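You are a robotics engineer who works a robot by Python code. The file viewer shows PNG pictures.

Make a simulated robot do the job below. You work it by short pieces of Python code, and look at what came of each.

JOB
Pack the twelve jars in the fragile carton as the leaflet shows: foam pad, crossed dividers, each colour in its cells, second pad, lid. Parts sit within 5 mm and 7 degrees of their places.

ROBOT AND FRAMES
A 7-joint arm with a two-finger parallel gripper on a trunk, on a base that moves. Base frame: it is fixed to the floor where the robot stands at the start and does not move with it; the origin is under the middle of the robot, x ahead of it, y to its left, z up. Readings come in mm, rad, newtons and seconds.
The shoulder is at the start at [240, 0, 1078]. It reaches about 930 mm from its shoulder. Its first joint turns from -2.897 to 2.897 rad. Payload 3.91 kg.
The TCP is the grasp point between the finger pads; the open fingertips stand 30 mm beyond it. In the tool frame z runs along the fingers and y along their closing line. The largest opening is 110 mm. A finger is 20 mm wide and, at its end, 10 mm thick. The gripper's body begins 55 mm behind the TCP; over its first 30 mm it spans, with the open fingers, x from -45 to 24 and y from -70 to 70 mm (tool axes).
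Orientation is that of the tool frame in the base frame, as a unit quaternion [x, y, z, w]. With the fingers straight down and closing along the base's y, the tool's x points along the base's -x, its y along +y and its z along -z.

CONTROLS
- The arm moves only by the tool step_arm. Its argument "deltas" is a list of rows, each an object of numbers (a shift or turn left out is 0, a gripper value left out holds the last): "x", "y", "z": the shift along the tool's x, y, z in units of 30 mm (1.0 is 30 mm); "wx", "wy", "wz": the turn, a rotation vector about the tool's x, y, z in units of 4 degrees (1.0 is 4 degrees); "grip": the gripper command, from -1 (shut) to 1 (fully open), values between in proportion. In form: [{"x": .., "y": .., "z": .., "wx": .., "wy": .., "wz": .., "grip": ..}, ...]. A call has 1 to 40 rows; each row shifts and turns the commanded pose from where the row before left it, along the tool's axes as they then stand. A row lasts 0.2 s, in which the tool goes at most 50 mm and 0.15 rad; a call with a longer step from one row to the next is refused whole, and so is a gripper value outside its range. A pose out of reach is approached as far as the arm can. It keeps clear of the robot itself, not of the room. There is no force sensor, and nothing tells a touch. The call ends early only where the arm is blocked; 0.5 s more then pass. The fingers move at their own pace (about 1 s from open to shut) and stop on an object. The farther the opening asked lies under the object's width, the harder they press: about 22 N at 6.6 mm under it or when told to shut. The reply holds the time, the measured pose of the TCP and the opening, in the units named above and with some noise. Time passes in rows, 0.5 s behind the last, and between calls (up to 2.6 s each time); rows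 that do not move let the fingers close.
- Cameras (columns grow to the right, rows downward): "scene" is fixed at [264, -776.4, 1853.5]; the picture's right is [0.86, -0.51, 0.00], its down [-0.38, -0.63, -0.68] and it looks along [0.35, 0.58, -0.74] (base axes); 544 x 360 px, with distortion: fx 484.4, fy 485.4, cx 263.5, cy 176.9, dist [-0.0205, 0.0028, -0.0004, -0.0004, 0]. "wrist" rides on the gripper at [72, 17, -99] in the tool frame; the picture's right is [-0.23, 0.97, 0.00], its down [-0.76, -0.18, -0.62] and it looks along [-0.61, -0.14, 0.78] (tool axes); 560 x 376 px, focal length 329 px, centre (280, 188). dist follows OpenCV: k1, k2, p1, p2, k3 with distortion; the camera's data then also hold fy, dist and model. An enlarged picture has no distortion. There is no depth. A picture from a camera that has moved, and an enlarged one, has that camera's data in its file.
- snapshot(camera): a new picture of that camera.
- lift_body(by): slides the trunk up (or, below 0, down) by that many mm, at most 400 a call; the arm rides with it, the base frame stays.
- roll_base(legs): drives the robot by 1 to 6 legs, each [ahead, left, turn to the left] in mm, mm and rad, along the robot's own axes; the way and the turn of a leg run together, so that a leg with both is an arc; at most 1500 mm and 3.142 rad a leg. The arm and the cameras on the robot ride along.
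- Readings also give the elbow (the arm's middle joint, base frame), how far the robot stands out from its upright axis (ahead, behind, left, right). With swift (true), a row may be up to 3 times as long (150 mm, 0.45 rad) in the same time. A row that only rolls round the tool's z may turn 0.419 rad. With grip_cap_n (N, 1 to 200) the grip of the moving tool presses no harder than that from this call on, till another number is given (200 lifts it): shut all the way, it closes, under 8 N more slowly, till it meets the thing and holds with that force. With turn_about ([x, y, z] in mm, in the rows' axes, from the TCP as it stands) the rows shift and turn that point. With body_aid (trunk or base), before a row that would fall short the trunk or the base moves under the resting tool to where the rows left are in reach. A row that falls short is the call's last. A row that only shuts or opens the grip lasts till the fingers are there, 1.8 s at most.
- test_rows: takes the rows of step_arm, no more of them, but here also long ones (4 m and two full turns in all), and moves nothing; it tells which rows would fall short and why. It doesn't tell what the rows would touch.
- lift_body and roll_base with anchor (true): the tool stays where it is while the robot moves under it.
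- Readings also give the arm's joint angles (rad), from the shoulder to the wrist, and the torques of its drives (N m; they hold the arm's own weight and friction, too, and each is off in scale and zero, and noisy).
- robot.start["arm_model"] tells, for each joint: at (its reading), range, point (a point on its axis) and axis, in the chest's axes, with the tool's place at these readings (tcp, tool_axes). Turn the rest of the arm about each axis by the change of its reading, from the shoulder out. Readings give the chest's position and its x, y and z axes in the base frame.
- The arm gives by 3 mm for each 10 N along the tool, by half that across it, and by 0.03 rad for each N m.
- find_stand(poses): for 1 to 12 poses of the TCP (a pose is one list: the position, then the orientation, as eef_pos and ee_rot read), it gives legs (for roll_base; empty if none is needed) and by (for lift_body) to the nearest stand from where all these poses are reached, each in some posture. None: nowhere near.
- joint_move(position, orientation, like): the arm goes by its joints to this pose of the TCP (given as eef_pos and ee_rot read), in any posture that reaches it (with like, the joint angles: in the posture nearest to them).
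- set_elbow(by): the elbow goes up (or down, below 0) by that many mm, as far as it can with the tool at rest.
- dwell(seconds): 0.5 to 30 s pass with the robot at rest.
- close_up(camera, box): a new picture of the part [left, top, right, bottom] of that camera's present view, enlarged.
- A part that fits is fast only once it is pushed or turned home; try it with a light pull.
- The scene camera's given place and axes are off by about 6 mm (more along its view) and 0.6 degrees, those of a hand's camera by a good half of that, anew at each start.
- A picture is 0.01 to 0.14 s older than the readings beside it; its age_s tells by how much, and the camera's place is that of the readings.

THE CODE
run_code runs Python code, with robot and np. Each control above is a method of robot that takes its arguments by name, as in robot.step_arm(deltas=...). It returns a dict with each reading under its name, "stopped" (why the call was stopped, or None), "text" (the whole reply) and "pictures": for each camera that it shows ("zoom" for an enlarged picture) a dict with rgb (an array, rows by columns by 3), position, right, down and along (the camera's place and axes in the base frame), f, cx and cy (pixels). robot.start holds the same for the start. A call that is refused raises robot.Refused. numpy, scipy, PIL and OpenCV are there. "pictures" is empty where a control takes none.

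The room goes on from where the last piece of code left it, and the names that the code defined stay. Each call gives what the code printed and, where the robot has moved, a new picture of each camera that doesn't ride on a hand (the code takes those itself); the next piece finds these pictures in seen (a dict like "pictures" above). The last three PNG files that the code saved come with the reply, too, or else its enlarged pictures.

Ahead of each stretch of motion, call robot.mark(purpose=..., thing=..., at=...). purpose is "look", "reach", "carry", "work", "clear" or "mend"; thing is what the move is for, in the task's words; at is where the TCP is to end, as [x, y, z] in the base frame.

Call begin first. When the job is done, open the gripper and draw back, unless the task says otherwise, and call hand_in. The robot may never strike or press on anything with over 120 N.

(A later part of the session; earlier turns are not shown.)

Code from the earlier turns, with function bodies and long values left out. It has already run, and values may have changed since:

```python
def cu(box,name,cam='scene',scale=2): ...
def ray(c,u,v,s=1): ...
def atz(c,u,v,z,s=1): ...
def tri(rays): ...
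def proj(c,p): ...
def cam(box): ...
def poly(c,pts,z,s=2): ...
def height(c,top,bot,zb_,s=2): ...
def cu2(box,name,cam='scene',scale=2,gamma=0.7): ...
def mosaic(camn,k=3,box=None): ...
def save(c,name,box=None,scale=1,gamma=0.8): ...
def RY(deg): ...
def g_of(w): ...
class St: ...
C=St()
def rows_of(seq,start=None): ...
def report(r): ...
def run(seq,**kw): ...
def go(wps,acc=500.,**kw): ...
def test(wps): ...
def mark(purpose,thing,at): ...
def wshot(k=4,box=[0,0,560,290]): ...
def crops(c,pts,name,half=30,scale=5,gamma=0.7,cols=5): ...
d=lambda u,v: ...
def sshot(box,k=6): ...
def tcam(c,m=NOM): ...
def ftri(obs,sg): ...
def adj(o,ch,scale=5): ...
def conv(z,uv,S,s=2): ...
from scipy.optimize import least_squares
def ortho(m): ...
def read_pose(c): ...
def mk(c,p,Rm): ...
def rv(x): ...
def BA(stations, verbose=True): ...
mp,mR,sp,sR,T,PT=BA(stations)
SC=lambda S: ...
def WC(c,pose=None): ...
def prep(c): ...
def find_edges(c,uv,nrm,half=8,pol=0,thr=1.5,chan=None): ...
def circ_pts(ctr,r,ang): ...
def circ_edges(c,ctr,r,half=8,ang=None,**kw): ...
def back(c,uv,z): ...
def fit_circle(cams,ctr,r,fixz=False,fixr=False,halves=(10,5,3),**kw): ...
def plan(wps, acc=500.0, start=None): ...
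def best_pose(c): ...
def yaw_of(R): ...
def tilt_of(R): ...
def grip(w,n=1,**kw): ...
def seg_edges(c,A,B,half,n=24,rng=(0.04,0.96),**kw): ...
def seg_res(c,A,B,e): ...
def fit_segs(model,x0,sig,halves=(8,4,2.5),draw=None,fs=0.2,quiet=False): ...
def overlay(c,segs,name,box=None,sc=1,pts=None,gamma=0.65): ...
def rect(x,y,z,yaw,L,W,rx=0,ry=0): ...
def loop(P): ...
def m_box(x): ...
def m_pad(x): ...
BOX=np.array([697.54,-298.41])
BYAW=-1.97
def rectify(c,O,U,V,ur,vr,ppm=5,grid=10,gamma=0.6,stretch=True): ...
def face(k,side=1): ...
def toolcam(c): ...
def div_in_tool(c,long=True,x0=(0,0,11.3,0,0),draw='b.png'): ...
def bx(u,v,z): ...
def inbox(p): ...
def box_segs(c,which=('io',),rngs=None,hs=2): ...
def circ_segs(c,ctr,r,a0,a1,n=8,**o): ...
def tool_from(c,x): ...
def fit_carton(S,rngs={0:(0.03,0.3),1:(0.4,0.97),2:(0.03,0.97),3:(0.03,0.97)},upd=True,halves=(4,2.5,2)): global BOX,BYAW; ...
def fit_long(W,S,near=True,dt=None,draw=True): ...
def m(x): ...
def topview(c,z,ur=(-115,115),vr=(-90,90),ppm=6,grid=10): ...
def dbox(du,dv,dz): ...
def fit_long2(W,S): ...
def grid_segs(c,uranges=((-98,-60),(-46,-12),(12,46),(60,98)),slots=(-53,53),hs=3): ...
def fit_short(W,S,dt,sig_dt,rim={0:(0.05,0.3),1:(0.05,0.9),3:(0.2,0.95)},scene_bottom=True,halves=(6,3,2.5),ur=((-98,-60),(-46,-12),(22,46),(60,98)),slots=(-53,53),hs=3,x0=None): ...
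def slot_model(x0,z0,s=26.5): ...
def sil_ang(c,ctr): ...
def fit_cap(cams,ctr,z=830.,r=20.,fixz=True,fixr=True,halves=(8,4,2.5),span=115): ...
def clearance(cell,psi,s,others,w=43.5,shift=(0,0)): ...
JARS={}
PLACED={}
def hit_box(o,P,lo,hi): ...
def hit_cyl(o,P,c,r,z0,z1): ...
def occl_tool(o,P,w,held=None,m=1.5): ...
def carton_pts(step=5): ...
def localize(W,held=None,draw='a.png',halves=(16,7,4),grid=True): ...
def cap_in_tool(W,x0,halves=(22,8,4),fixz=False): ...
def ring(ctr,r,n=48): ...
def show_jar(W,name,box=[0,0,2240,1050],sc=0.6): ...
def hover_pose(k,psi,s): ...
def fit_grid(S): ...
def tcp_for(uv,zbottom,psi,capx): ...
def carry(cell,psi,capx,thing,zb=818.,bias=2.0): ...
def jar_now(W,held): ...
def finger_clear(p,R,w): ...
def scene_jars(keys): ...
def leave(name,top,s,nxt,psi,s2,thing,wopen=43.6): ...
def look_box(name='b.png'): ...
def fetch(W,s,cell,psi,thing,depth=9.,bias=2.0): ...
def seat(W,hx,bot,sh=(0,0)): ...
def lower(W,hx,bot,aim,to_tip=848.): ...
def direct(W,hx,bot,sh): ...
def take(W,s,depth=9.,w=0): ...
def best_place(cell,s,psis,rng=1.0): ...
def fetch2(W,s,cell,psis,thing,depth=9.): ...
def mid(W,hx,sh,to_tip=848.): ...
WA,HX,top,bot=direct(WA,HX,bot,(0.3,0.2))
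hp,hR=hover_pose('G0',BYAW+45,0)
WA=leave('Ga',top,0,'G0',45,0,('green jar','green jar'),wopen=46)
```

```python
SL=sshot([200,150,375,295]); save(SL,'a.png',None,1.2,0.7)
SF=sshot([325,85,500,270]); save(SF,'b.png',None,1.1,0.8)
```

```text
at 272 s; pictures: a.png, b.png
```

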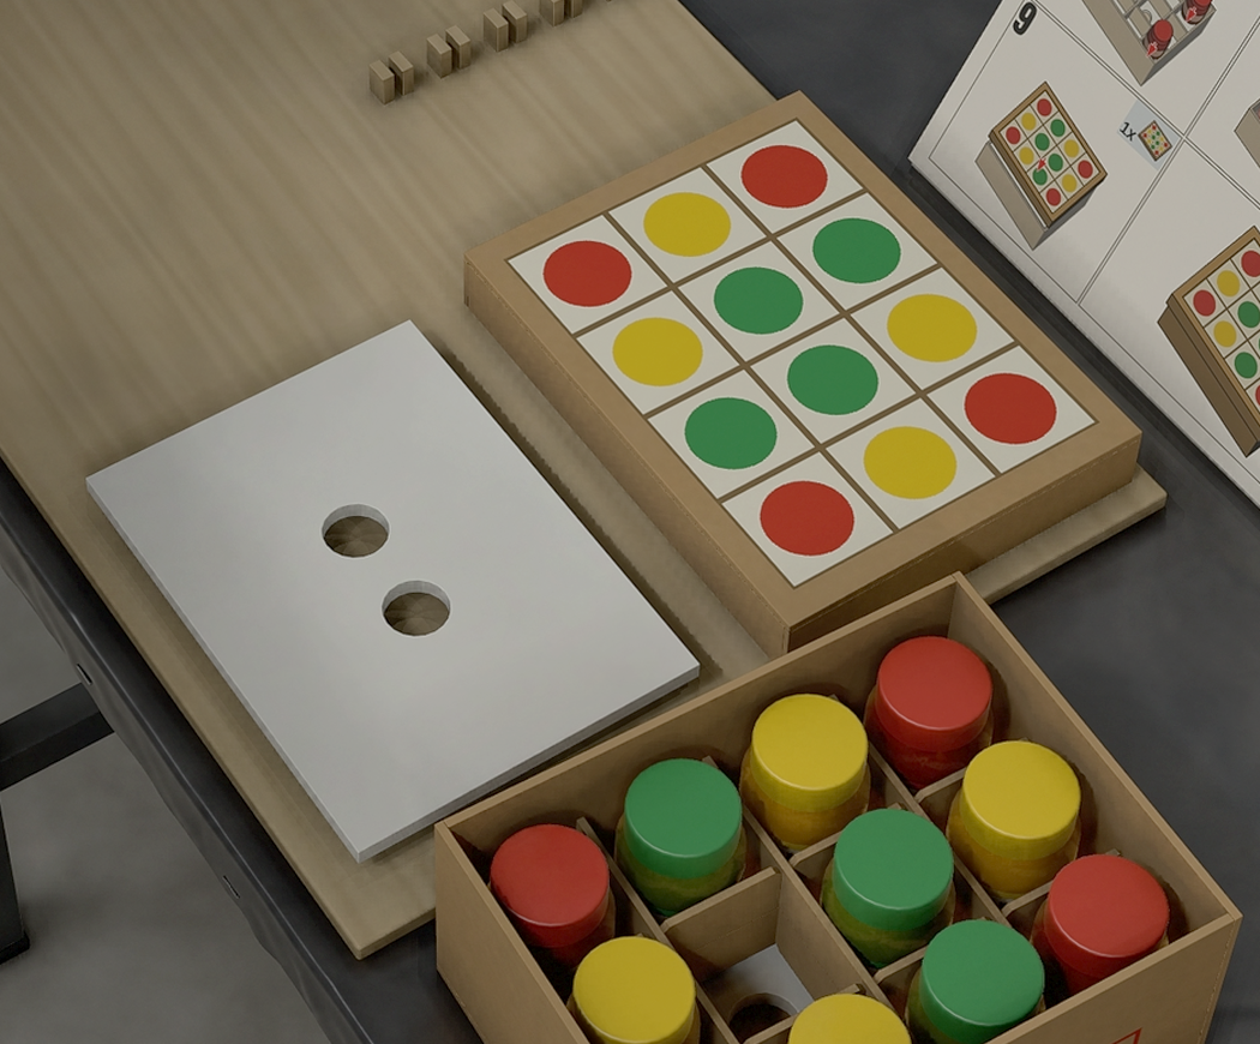

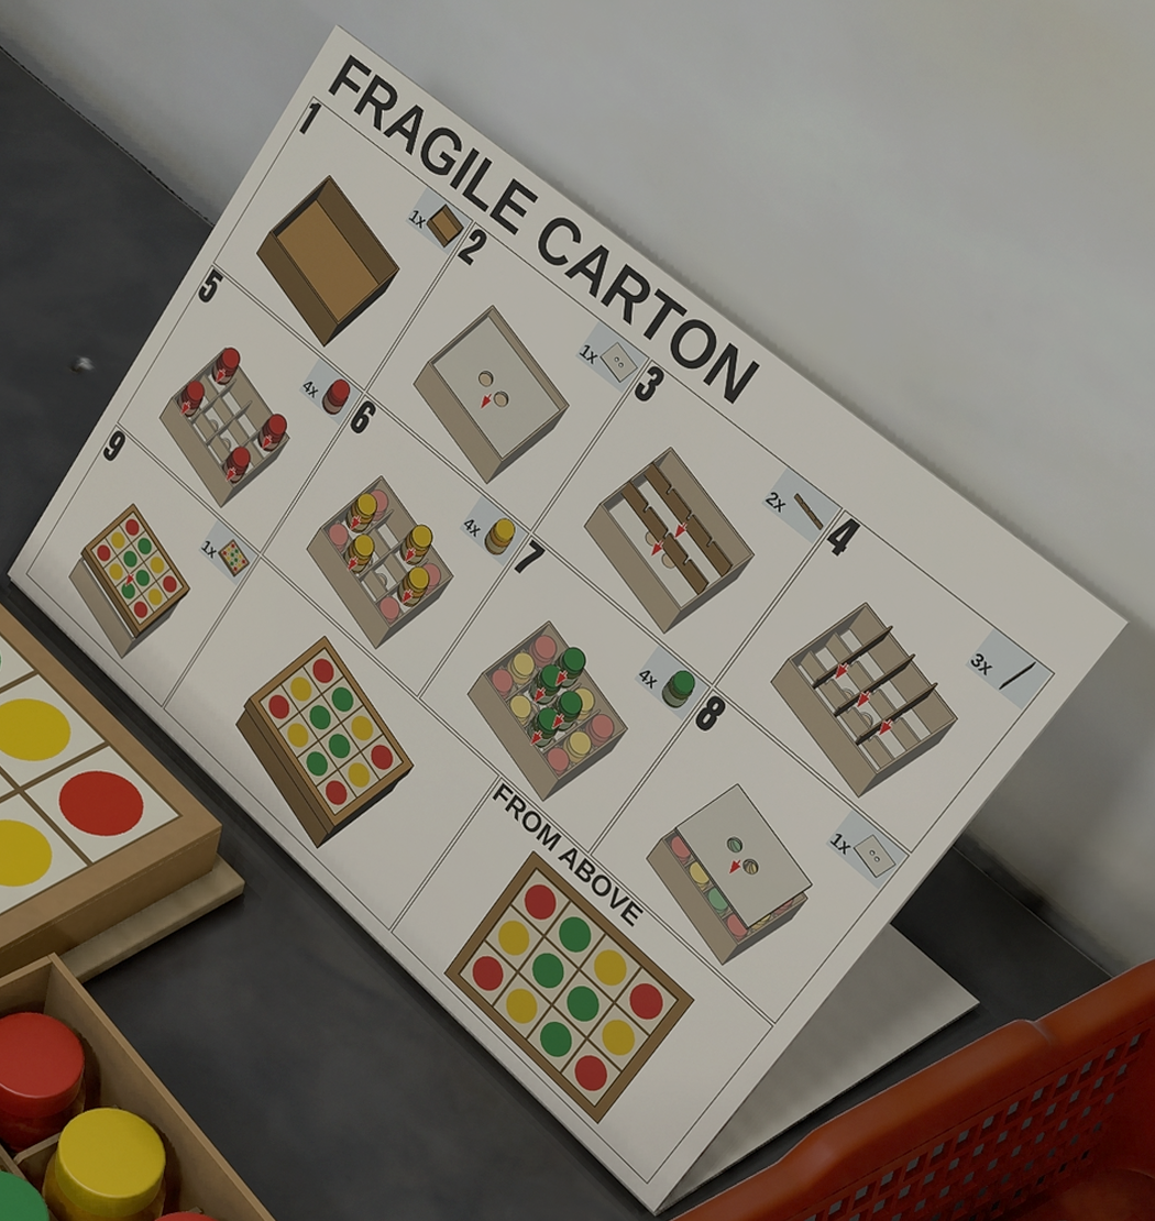

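```python
WA,HX,top,bot,aim=fetch2(WA,0,(-26.6,0),[45],'green jar',depth=8.5)
```

```text
t 274.2 pos [565.4 346.  851.6] err [-0.1 -1.   1.8] roterr [-0.02 -0.26  0.04] w 39.8 stopped None
   q [-1.766, 1.642, 1.669, 1.906, 1.536, 1.45, 2.255] tau [-0.53, 14.74, -8.58, -0.39, -0.03, 0.25, -0.02] elbow [202.7, 360.0, 1098.1] chest [139.6, 0.1, 1075.0]
cap in tool [ 0.35 -0.03 21.48] n 36 14 31 med 0.07
best (np.float64(6.776073483772208), 45, np.float64(-1.0), np.float64(-0.25))
t 280.0 pos [ 668.7 -299.1  909.4] err [-1.8 -1.3 -0.6] roterr [ 0.11  0.04 -0.07] w 39.8 stopped None
   q [-0.243, 1.817, 1.695, 1.719, 1.344, 1.417, 0.948] tau [-0.55, 16.27, -9.08, -2.27, -0.05, 0.27, 0.04] elbow [589.7, 49.6, 1163.6] chest [140.5, 0.5, 1079.0]
cap in tool [ 0.34  0.   21.38] n 36 13 31 med 0.07
loc [-0.26 -0.16  1.31 -0.04  0.05  0.11] n 214 med 0.11 | tool [-28.3   -1.11 910.63] yaw 45.1 tilt [0.01 0.04]
jar top [-28.56  -1.34 889.25] bottom [-28.61  -1.33 817.25]
err [-1.53 -1.53  0.65] aim [-27.6   -0.25]
at 280 s; pictures: scene, a.png
```

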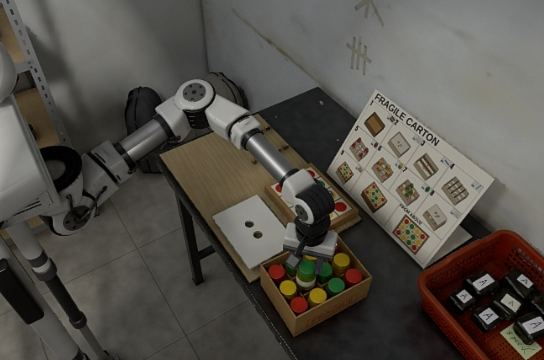

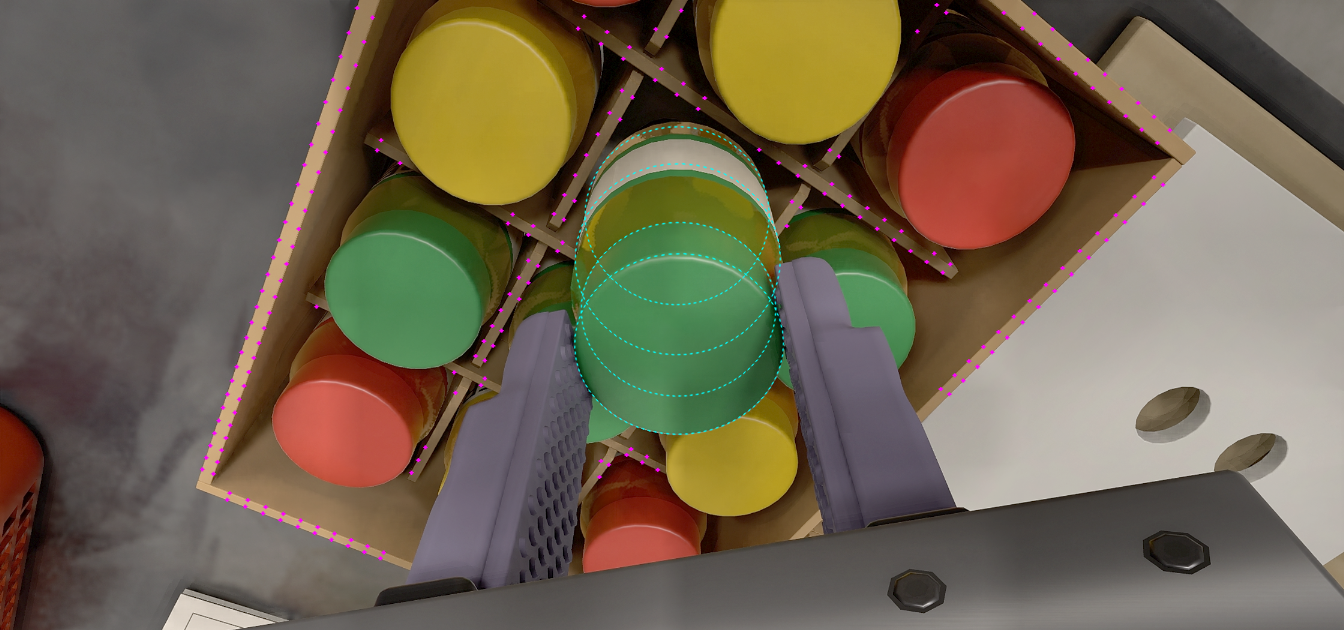

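```python
WA,HX,top,bot=direct(WA,HX,bot-[0,0,-0.5],(1.6,0.7))
```

```text
t 282.2 pos [ 671.8 -296.6  855.4] err [-0.3  0.5  2. ] roterr [ 0.   -0.    0.04] w 39.8 stopped None
   q [-0.232, 1.745, 1.775, 1.719, 1.426, 1.346, 0.937] tau [-0.2, 16.89, -8.52, -1.13, 0.1, 0.15, -0.04] elbow [594.9, 50.6, 1134.5] chest [140.5, 0.6, 1079.0]
cap in tool [ 0.46  0.05 21.03] n 36 14 30 med 0.05
loc [-0.6  -0.65  0.31 -0.02  0.02  0.08] n 161 med 0.1 | tool [-26.     0.79 854.78] yaw 45.12 tilt [-0.   -0.02]
jar top [-26.35   0.5  833.75] bottom [-26.33   0.5  761.75]
err [-0.83 -0.32  1.36] clear (np.float64(49.5), np.float64(5.5))
at 282 s; pictures: scene, a.png
```

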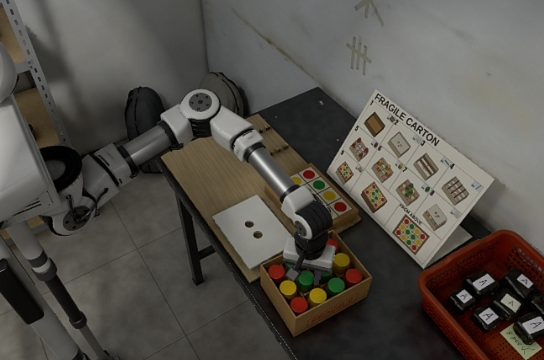

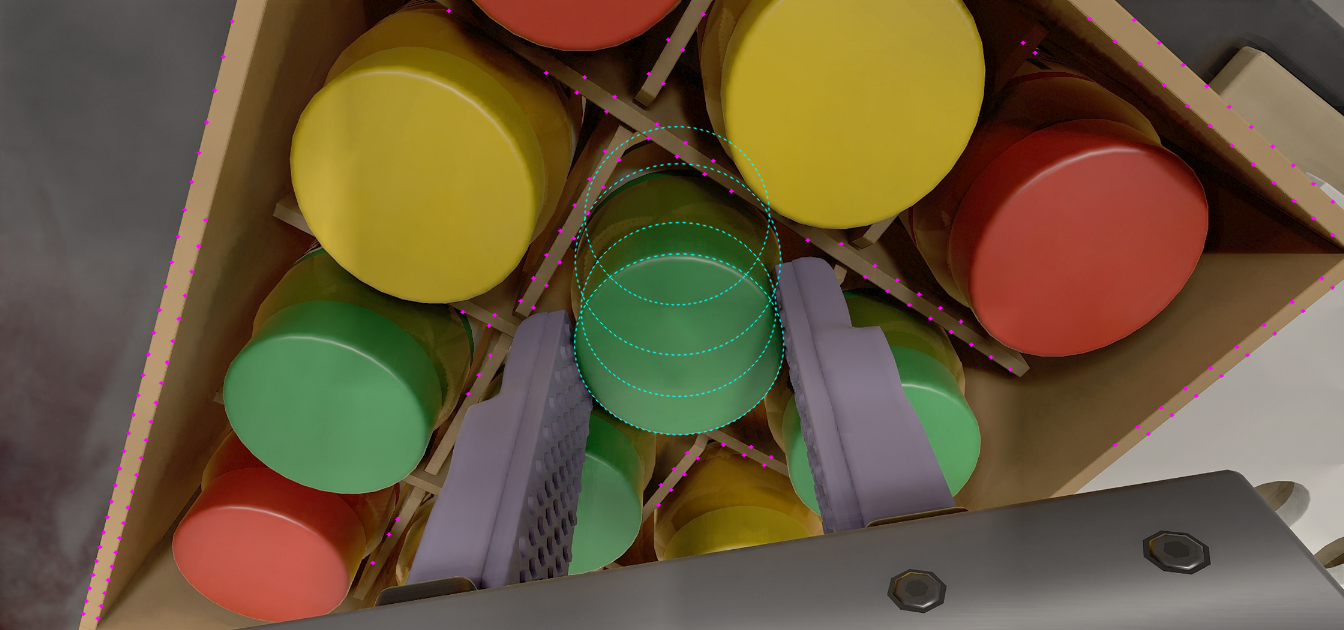

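```python
cs=SC(SL)
def mpad(x):
    P=rect(x[0],x[1],x[2],x[3],151,204); B=rect(x[0],x[1],x[2]-8,x[3],151,204)
    return [(cs,*loop(P)[0],{}),(cs,*loop(P)[1],{}),(cs,*loop(P)[2],dict(rng=(0.05,0.95))),(cs,*loop(P)[3],{}),(cs,B[2],B[3],{}),(cs,B[3],B[0],{})]
xp=fit_segs(mpad,[656.2,-69.4,781,1.4],[3,3,2,1],draw=[(cs,'a.png',[0,200,700,800],1.6)])
Hs=[]
for sg in (1,-1):
    c0=np.r_[xp[:2],781]+rv([0,0,xp[3]])@np.array([0,22*sg,0])
    h=fit_circle([cs],c0,13,fixz=True,pol=1,halves=(6,4,3)); print(h); Hs.append(h[0][:3])
print(np.mean(Hs,0),np.degrees(np.arctan2(*(Hs[0]-Hs[1])[[0,1]])))
```

```text
fit [656.28 -69.61 780.76   1.41] | seg med [(0.01, 24), (-0.01, 24), (0.11, 24), (0.14, 24), (-0.09, 21), (-0.15, 24)]
(array([655.61, -47.82, 781.  ,  12.93]), 0.030117298880132815, [72])
(array([656.67, -91.83, 781.  ,  12.95]), 0.036578777826162145, [72])
[656.14 -69.82 781.  ] -1.3741301459564856
at 282 s; pictures: a.png
```

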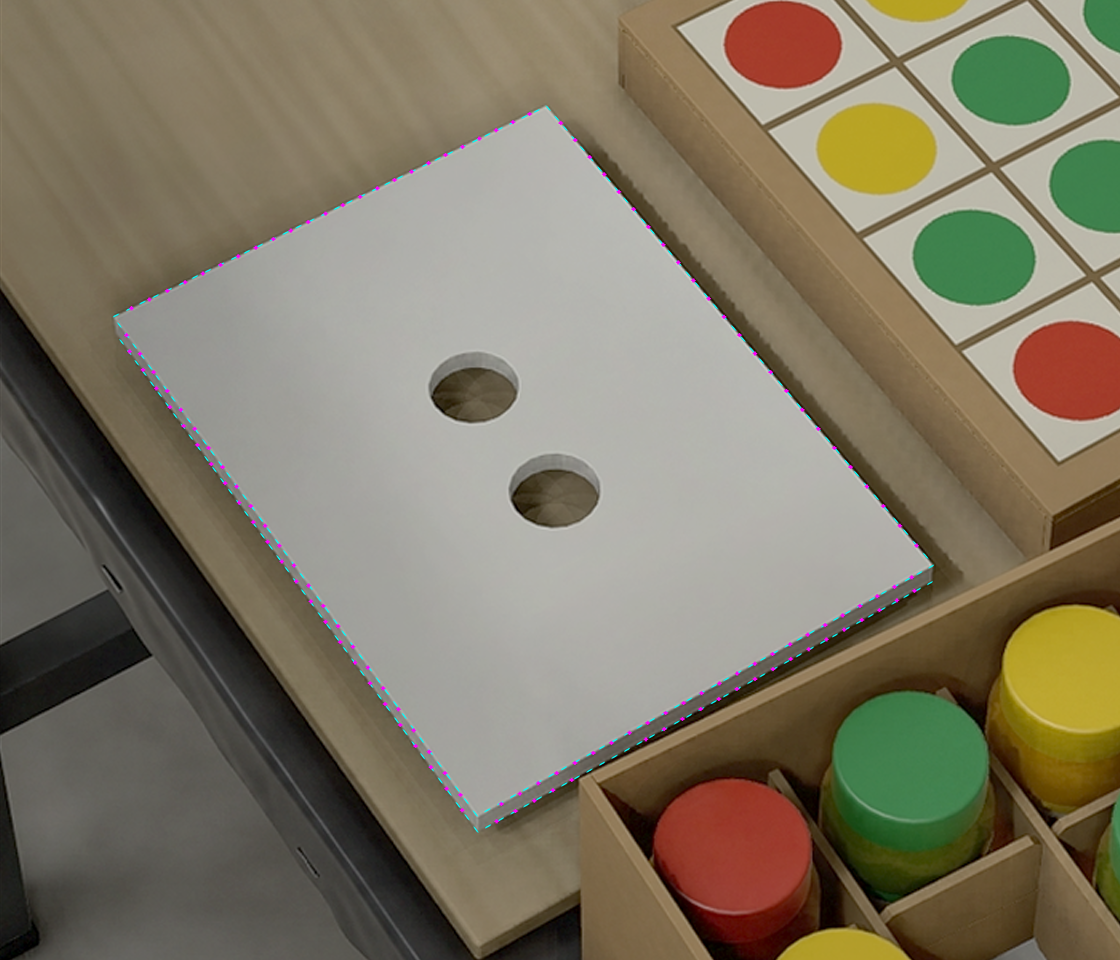

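```python
PLACED['G0']=top[:2].copy(); JARS.pop('G0',None)
mark('clear','green jar',C.p+[0,0,45]); grip(46)
PAD=np.array([656.25,-69.65,780.8]); PYAW=1.4
hp=PAD+[1.0,0.0,37-2.0]
mark('reach','second foam pad',PAD+[0,0,24]); p0=C.p.copy()
go([dict(p=p0+[0,0,14],v=50),dict(p=np.r_[p0[:2],905],v=150,r=18),dict(p=np.r_[hp[:2],895],R=RY(PYAW),w=34,gf=0.2,v=200,r=30),dict(p=hp,v=90)],acc=450)
WP=wshot(box=[0,0,560,376]); save(WP,'a.png',None,0.6,0.7); SA=look_box()
```

```text
t 283.2 pos [ 669.7 -296.7  853.6] err [-2.4  0.4  0.2] roterr [-0.06 -0.15  0.04] w 45.9 stopped None
   q [-0.234, 1.745, 1.778, 1.724, 1.429, 1.342, 0.934] tau [-0.17, 15.93, -8.64, -1.67, -0.08, 0.36, 0.04] elbow [592.0, 48.6, 1134.8] chest [140.4, 0.6, 1078.9]
t 286.6 pos [655.3 -69.  816.6] err [-2.   0.7  0.8] roterr [-0.11 -0.12  0.09] w 33.8 stopped None
   q [-0.848, 1.688, 1.799, 2.082, 1.581, 1.311, 1.892] tau [-0.56, 13.86, -7.84, 0.14, 0.06, 0.24, -0.04] elbow [500.9, 243.1, 1111.7] chest [140.4, 0.6, 1079.0]
carton [ 697.22 -299.09   -1.97]
R3 [78.18 51.92] 0.05 [50] | R2 [-79.72 -51.34] 0.12 [47] | R1 [-80.67  51.28] 0.06 [50] | R4 [ 77.07 -51.96] 0.1 [50] | Y3 [-28.4  -53.69] 0.07 [50] | Y4 [26.08 52.96] 0.03 [50] | Y2 [78.86  0.24] 0.03 [50] | Y1 [-78.65  -0.35] 0.05 [50] | Gc [-26.85  51.7 ] 0.06 [49] | Gb [ 25.76 -52.06] 0.07 [49] | Ga [24.79 -1.04] 0.07 [45] | G0 [-26.79   0.45] 0.05 [48] |
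at 287 s; pictures: scene, a.png, b.png
```

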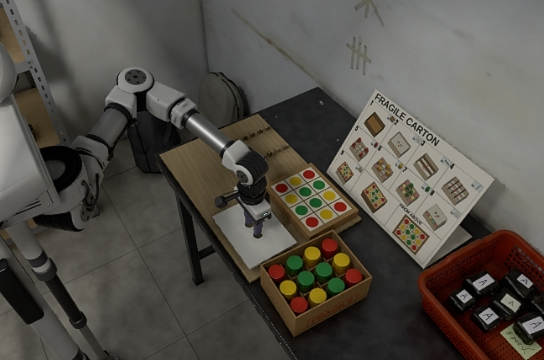

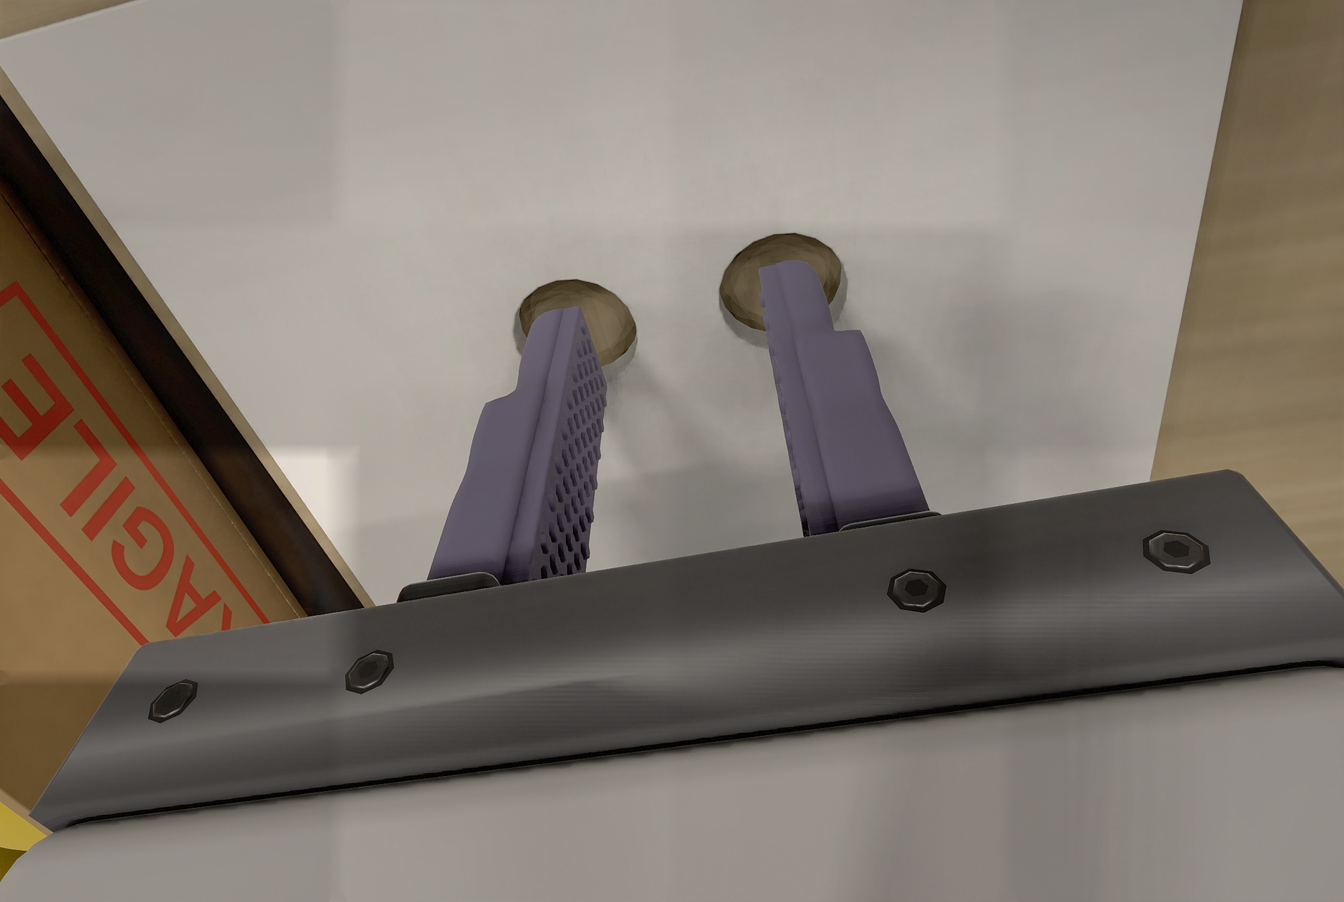

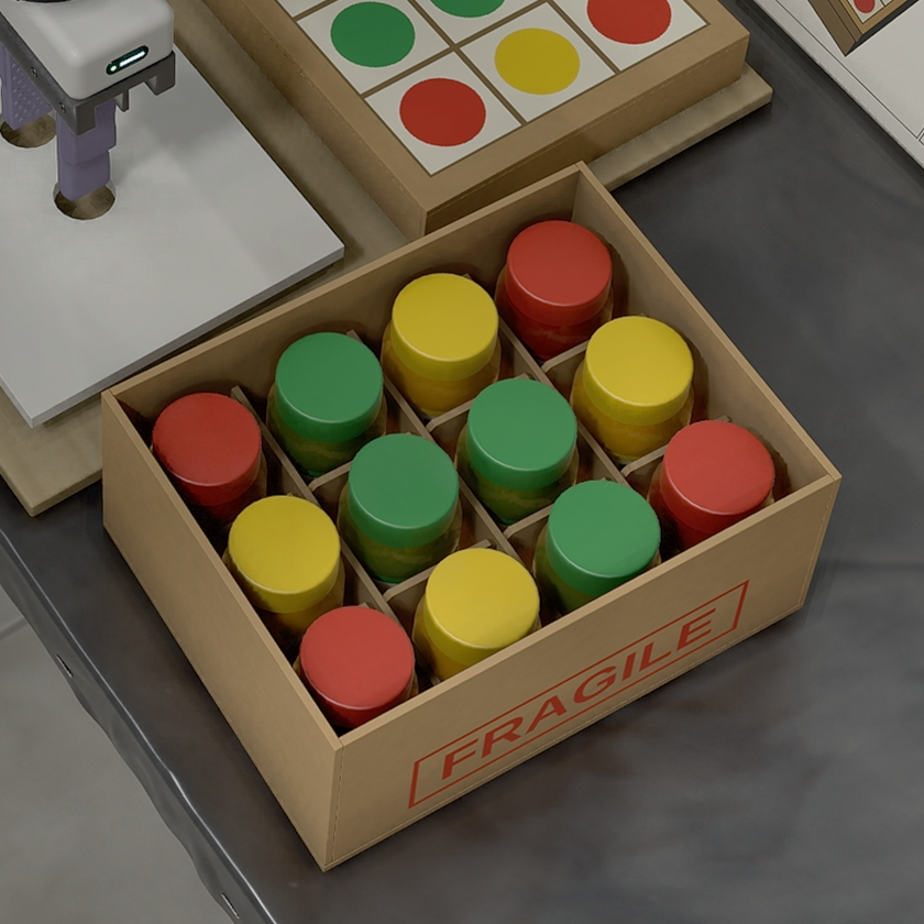

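```python
def pad_pts(x):
    Rp=rv(x[3:6]); T=lambda q:np.array(x[:3])+np.array(q,float)@Rp.T
    return T
def pad_in_tool(W,x0,halves=(14,7,4),sig=(3,3,3,.5,.5,1),name='a.png'):
    c=toolcam(W); w=W['read']['gripper_width']; x=np.array(x0,float)
    P=[];Tg=[];wt=[]
    for sg in (1,-1):
        for a in np.radians(np.arange(0,360,6.)):
            P.append([13*np.cos(a),22*sg+13*np.sin(a),0]); Tg.append([-np.sin(a),np.cos(a),0]); wt.append(1.0 if np.cos(a)>0.3 else 0.4)
        for t in np.arange(-72,73,3.): P.append([t,102*sg,0]); Tg.append([1,0,0]); wt.append(1)
        for t in np.arange(-99,100,3.): P.append([75.5*sg,t,0]); Tg.append([0,1,0]); wt.append(1)
    P,Tg,wt=map(np.array,(P,Tg,wt))
    Q=pad_pts(x)(P); uv=proj(c,Q); k=~occl_tool(mp,Q,w,m=2.0)&(uv[:,0]>20)&(uv[:,1]>20)&(uv[:,0]<c['rgb'].shape[1]-20)&(uv[:,1]<c['rgb'].shape[0]-20)&((Q-c['position'])@c['along']>30)
    P,Tg,wt=P[k],Tg[k],wt[k]
    for h in halves:
        T=pad_pts(x); uv=proj(c,T(P)); t=proj(c,T(P+Tg*0.1))-uv; t/=np.linalg.norm(t,axis=1)[:,None]; n=np.stack([t[:,1],-t[:,0]],1)
        e,ok=find_edges(c,uv,n,h,thr=0.6); scl=((T(P)-c['position'])@c['along'])/c['f']
        res=lambda y:(((proj(c,pad_pts(y)(P))-e)*n).sum(1)*scl*wt)[ok]
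        def rho(y): r=res(y); return np.r_[np.sign(r)*0.2*np.sqrt(np.log1p((r/0.2)**2)),(y-np.array(x0))/sig*0.3]
        x=least_squares(rho,x).x
    print('pad in tool',x,'n',ok.sum(),'med',round(float(np.median(abs(res(x)))),2))
    overlay(c,[],name,None,0.6,pts=[proj(c,pad_pts(x)(P))]); return x
PX=pad_in_tool(WP,[-1,0,36,0,0,0])
```

```text
pad in tool [-0.14 -0.29 36.41 -0.11 -0.02  0.22] n 153 med 0.03
at 287 s; pictures: a.png
```

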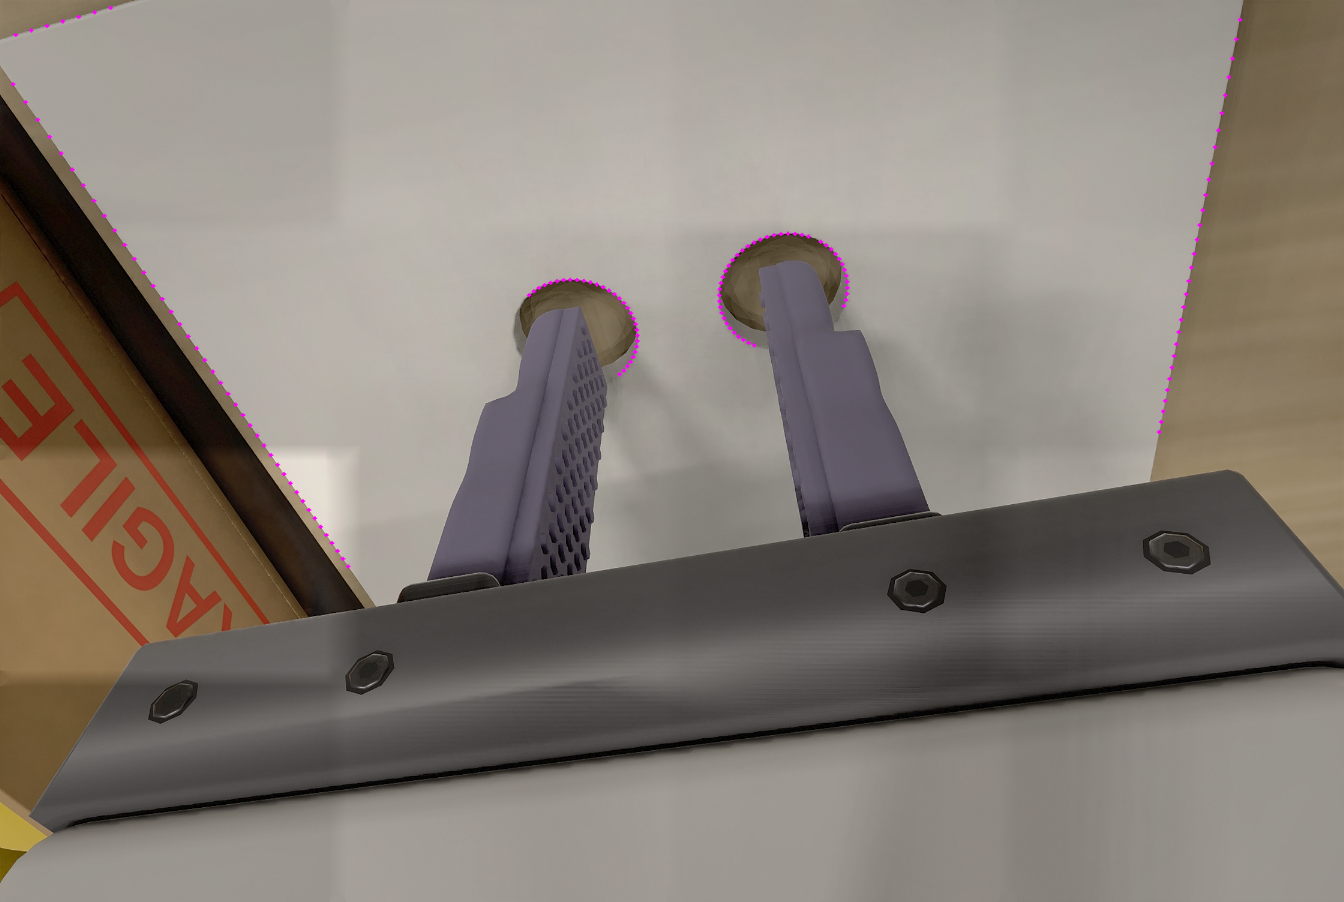

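```python
tgt=C.p+C.R@np.array([0,-0.15,PX[2]-23.7])
seq=plan([dict(p=tgt,v=30)],acc=200); seq+=[seq[-1],(seq[-1][0],seq[-1][1],0)]
r=run(seq)
WP=wshot(box=[0,0,560,290]); PX=pad_in_tool(WP,[0,0,24,0,0,0.2])
```

```text
t 288.4 pos [655.8 -69.9 803.4] err [-1.5 -0.1  0.3] roterr [-0.11 -0.12  0.09] w 17.1 stopped None
   q [-0.84, 1.67, 1.827, 2.073, 1.607, 1.297, 1.888] tau [-0.69, 13.99, -7.99, -0.03, -0.01, 0.29, -0.01] elbow [504.4, 244.8, 1108.3] chest [140.4, 0.6, 1079.0]
pad in tool [ 0.4  -0.02 22.93 -0.07 -0.07  0.22] n 112 med 0.02
at 288 s; pictures: scene, a.png
```

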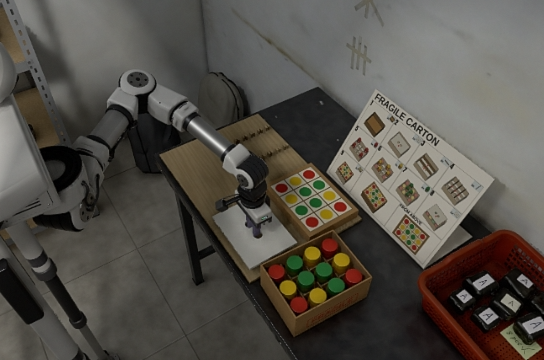

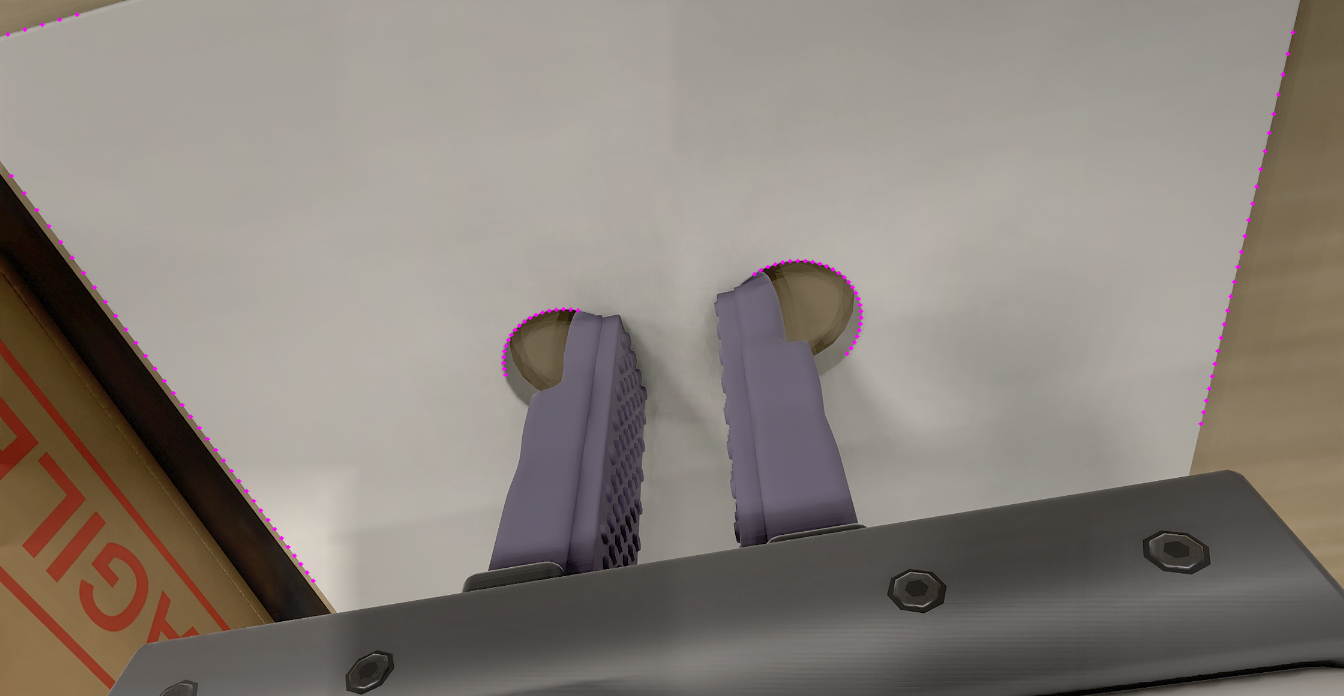

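```python
Rt=RY(BYAW+90+0.22); pt=np.r_[BOX,858.5]-Rt@PX[:3]+[1.2,0.8,-1]
mark('carry','second foam pad',np.r_[pt[:2],865]); p0=C.p.copy()
go([dict(p=p0+[0,0,15],v=45),dict(p=np.r_[p0[:2],912],v=140,r=22),dict(p=np.r_[pt[:2],906],R=Rt,v=170,r=14),dict(p=pt,v=50)],acc=350)
WP=wshot(box=[0,0,560,290]); PX2=pad_in_tool(WP,PX); SA=sshot([200,150,385,345]); save(SA,'b.png',None,1.0,0.7)
```

```text
t 293.6 pos [ 694.7 -298.4  881.4] err [-3.7 -0.5  1. ] roterr [ 0.08 -0.08 -0.36] w 17.1 stopped None
   q [-0.208, 1.826, 1.801, 1.632, 1.325, 1.333, 0.241] tau [-0.51, 17.33, -8.12, -1.88, 0.08, 0.19, -0.04] elbow [588.1, 39.0, 1163.8] chest [140.4, 0.6, 1079.0]
pad in tool [ 0.32  0.04 22.92 -0.03 -0.06  0.22] n 111 med 0.03
at 294 s; pictures: scene, a.png, b.png
```

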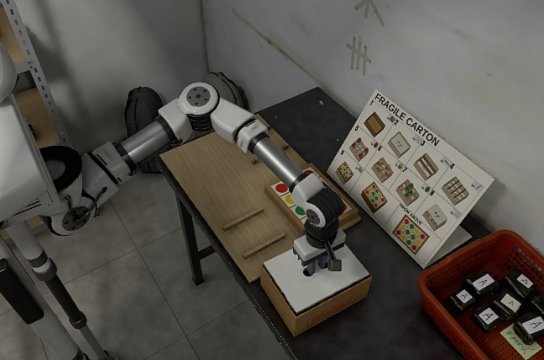

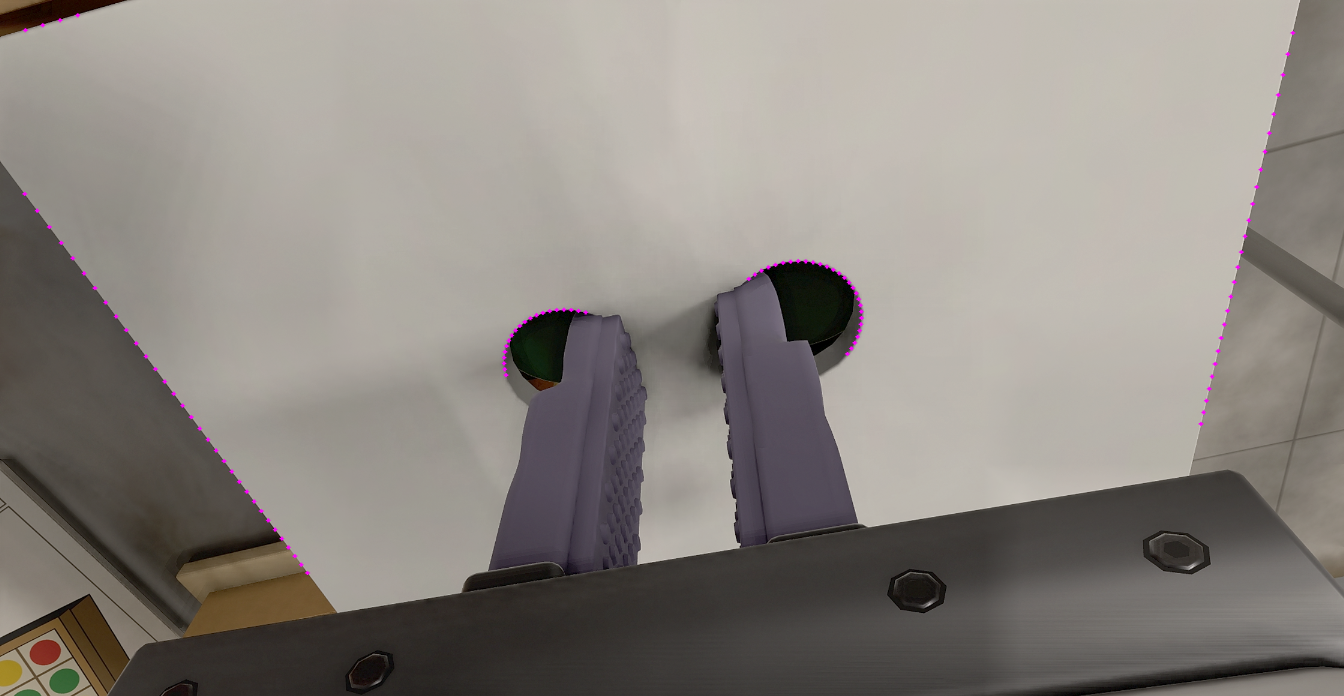

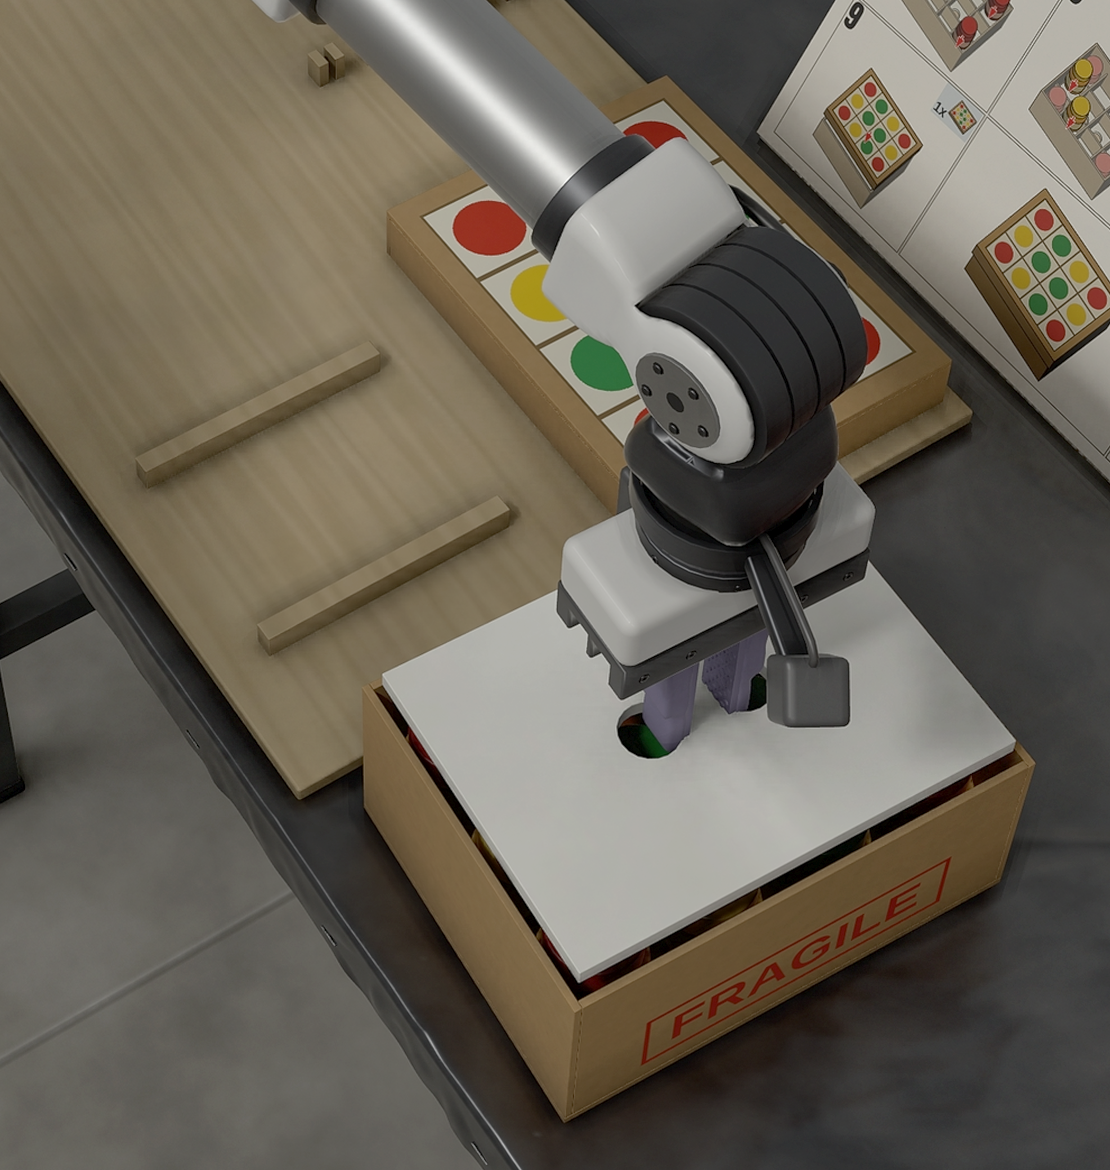

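```python
cs=SC(SA)
def mpad2(x):
    P=rect(x[0],x[1],x[2],x[3],204,151); B=rect(x[0],x[1],x[2]-8,x[3],204,151); L=loop(P)
    return [(cs,*L[0],dict(rng=(0.03,0.35))),(cs,*L[1],dict(rng=(0.15,0.97))),(cs,*L[2],{}),(cs,*L[3],{}),(cs,B[2],B[3],{}),(cs,B[3],B[0],{})]
p,R=best_pose(WP); g=p+R@PX2[:3]; print(g, inbox(g))
xp=fit_segs(mpad2,[g[0],g[1],g[2],BYAW],[3,3,1,1],halves=(8,4,2.5),draw=[(cs,'a.png',[340,540,1060,1130],1.6)])
print(inbox(xp[:3]),xp[3]-BYAW)
```

```text
[ 696.04 -298.97  857.73] [ -1.18   0.08 857.73]
fit [ 696.8  -298.6   857.72   -2.06] | seg med [(-0.04, 24), (0.03, 18), (0.06, 24), (0.13, 24), (-0.11, 24), (-0.09, 24)]
[ -0.44   0.47 857.72] -0.08875510407070442
at 294 s; pictures: a.png
```

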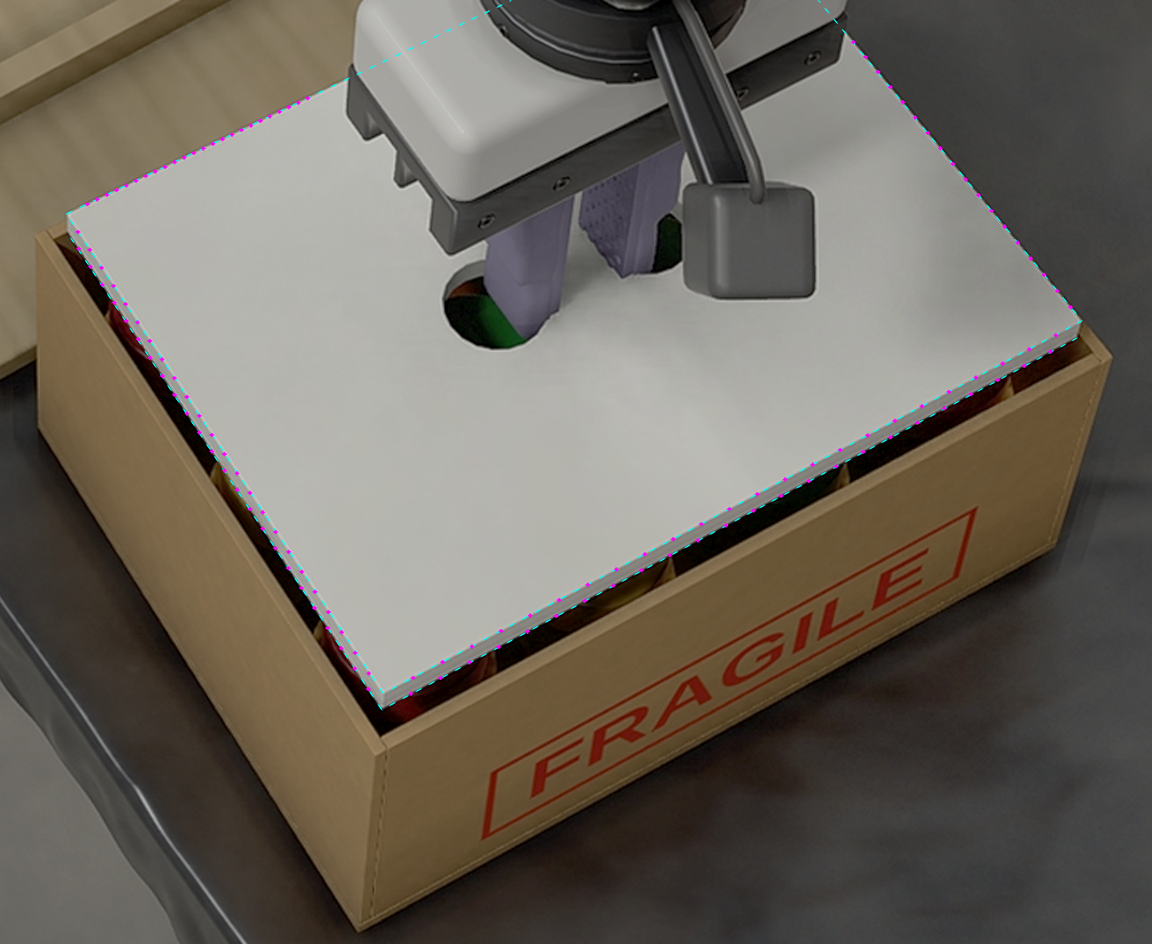

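```python
go([dict(p=C.p+dbox(0.3,-0.1,-15.9),v=25)],acc=150)
SA=sshot([200,150,385,345]); save(SA,'b.png',None,1.0,0.7); cs=SC(SA)
def mpad3(x):
    P=rect(x[0],x[1],x[2],x[3],204,151); L=loop(P)
    return [(cs,*L[0],dict(rng=(0.03,0.35))),(cs,*L[1],dict(rng=(0.25,0.97)))]
WP=wshot(box=[0,0,560,290]); PX3=pad_in_tool(WP,PX2); p,R=best_pose(WP); print(inbox(p+R@PX3[:3]))
```

```text
t 294.9 pos [ 696.4 -298.4  865.4] err [-2.3 -0.4  0.9] roterr [ 0.08  0.08 -0.36] w 17.1 stopped None
   q [-0.204, 1.805, 1.824, 1.628, 1.346, 1.312, 0.241] tau [-0.22, 17.72, -8.75, -1.63, -0.05, 0.2, -0.03] elbow [591.0, 37.7, 1156.9] chest [140.4, 0.6, 1079.0]
pad in tool [ 0.34  0.04 22.9  -0.05 -0.06  0.2 ] n 111 med 0.03
[ -0.61   0.77 841.8 ]
at 295 s; pictures: scene, b.png, a.png
```

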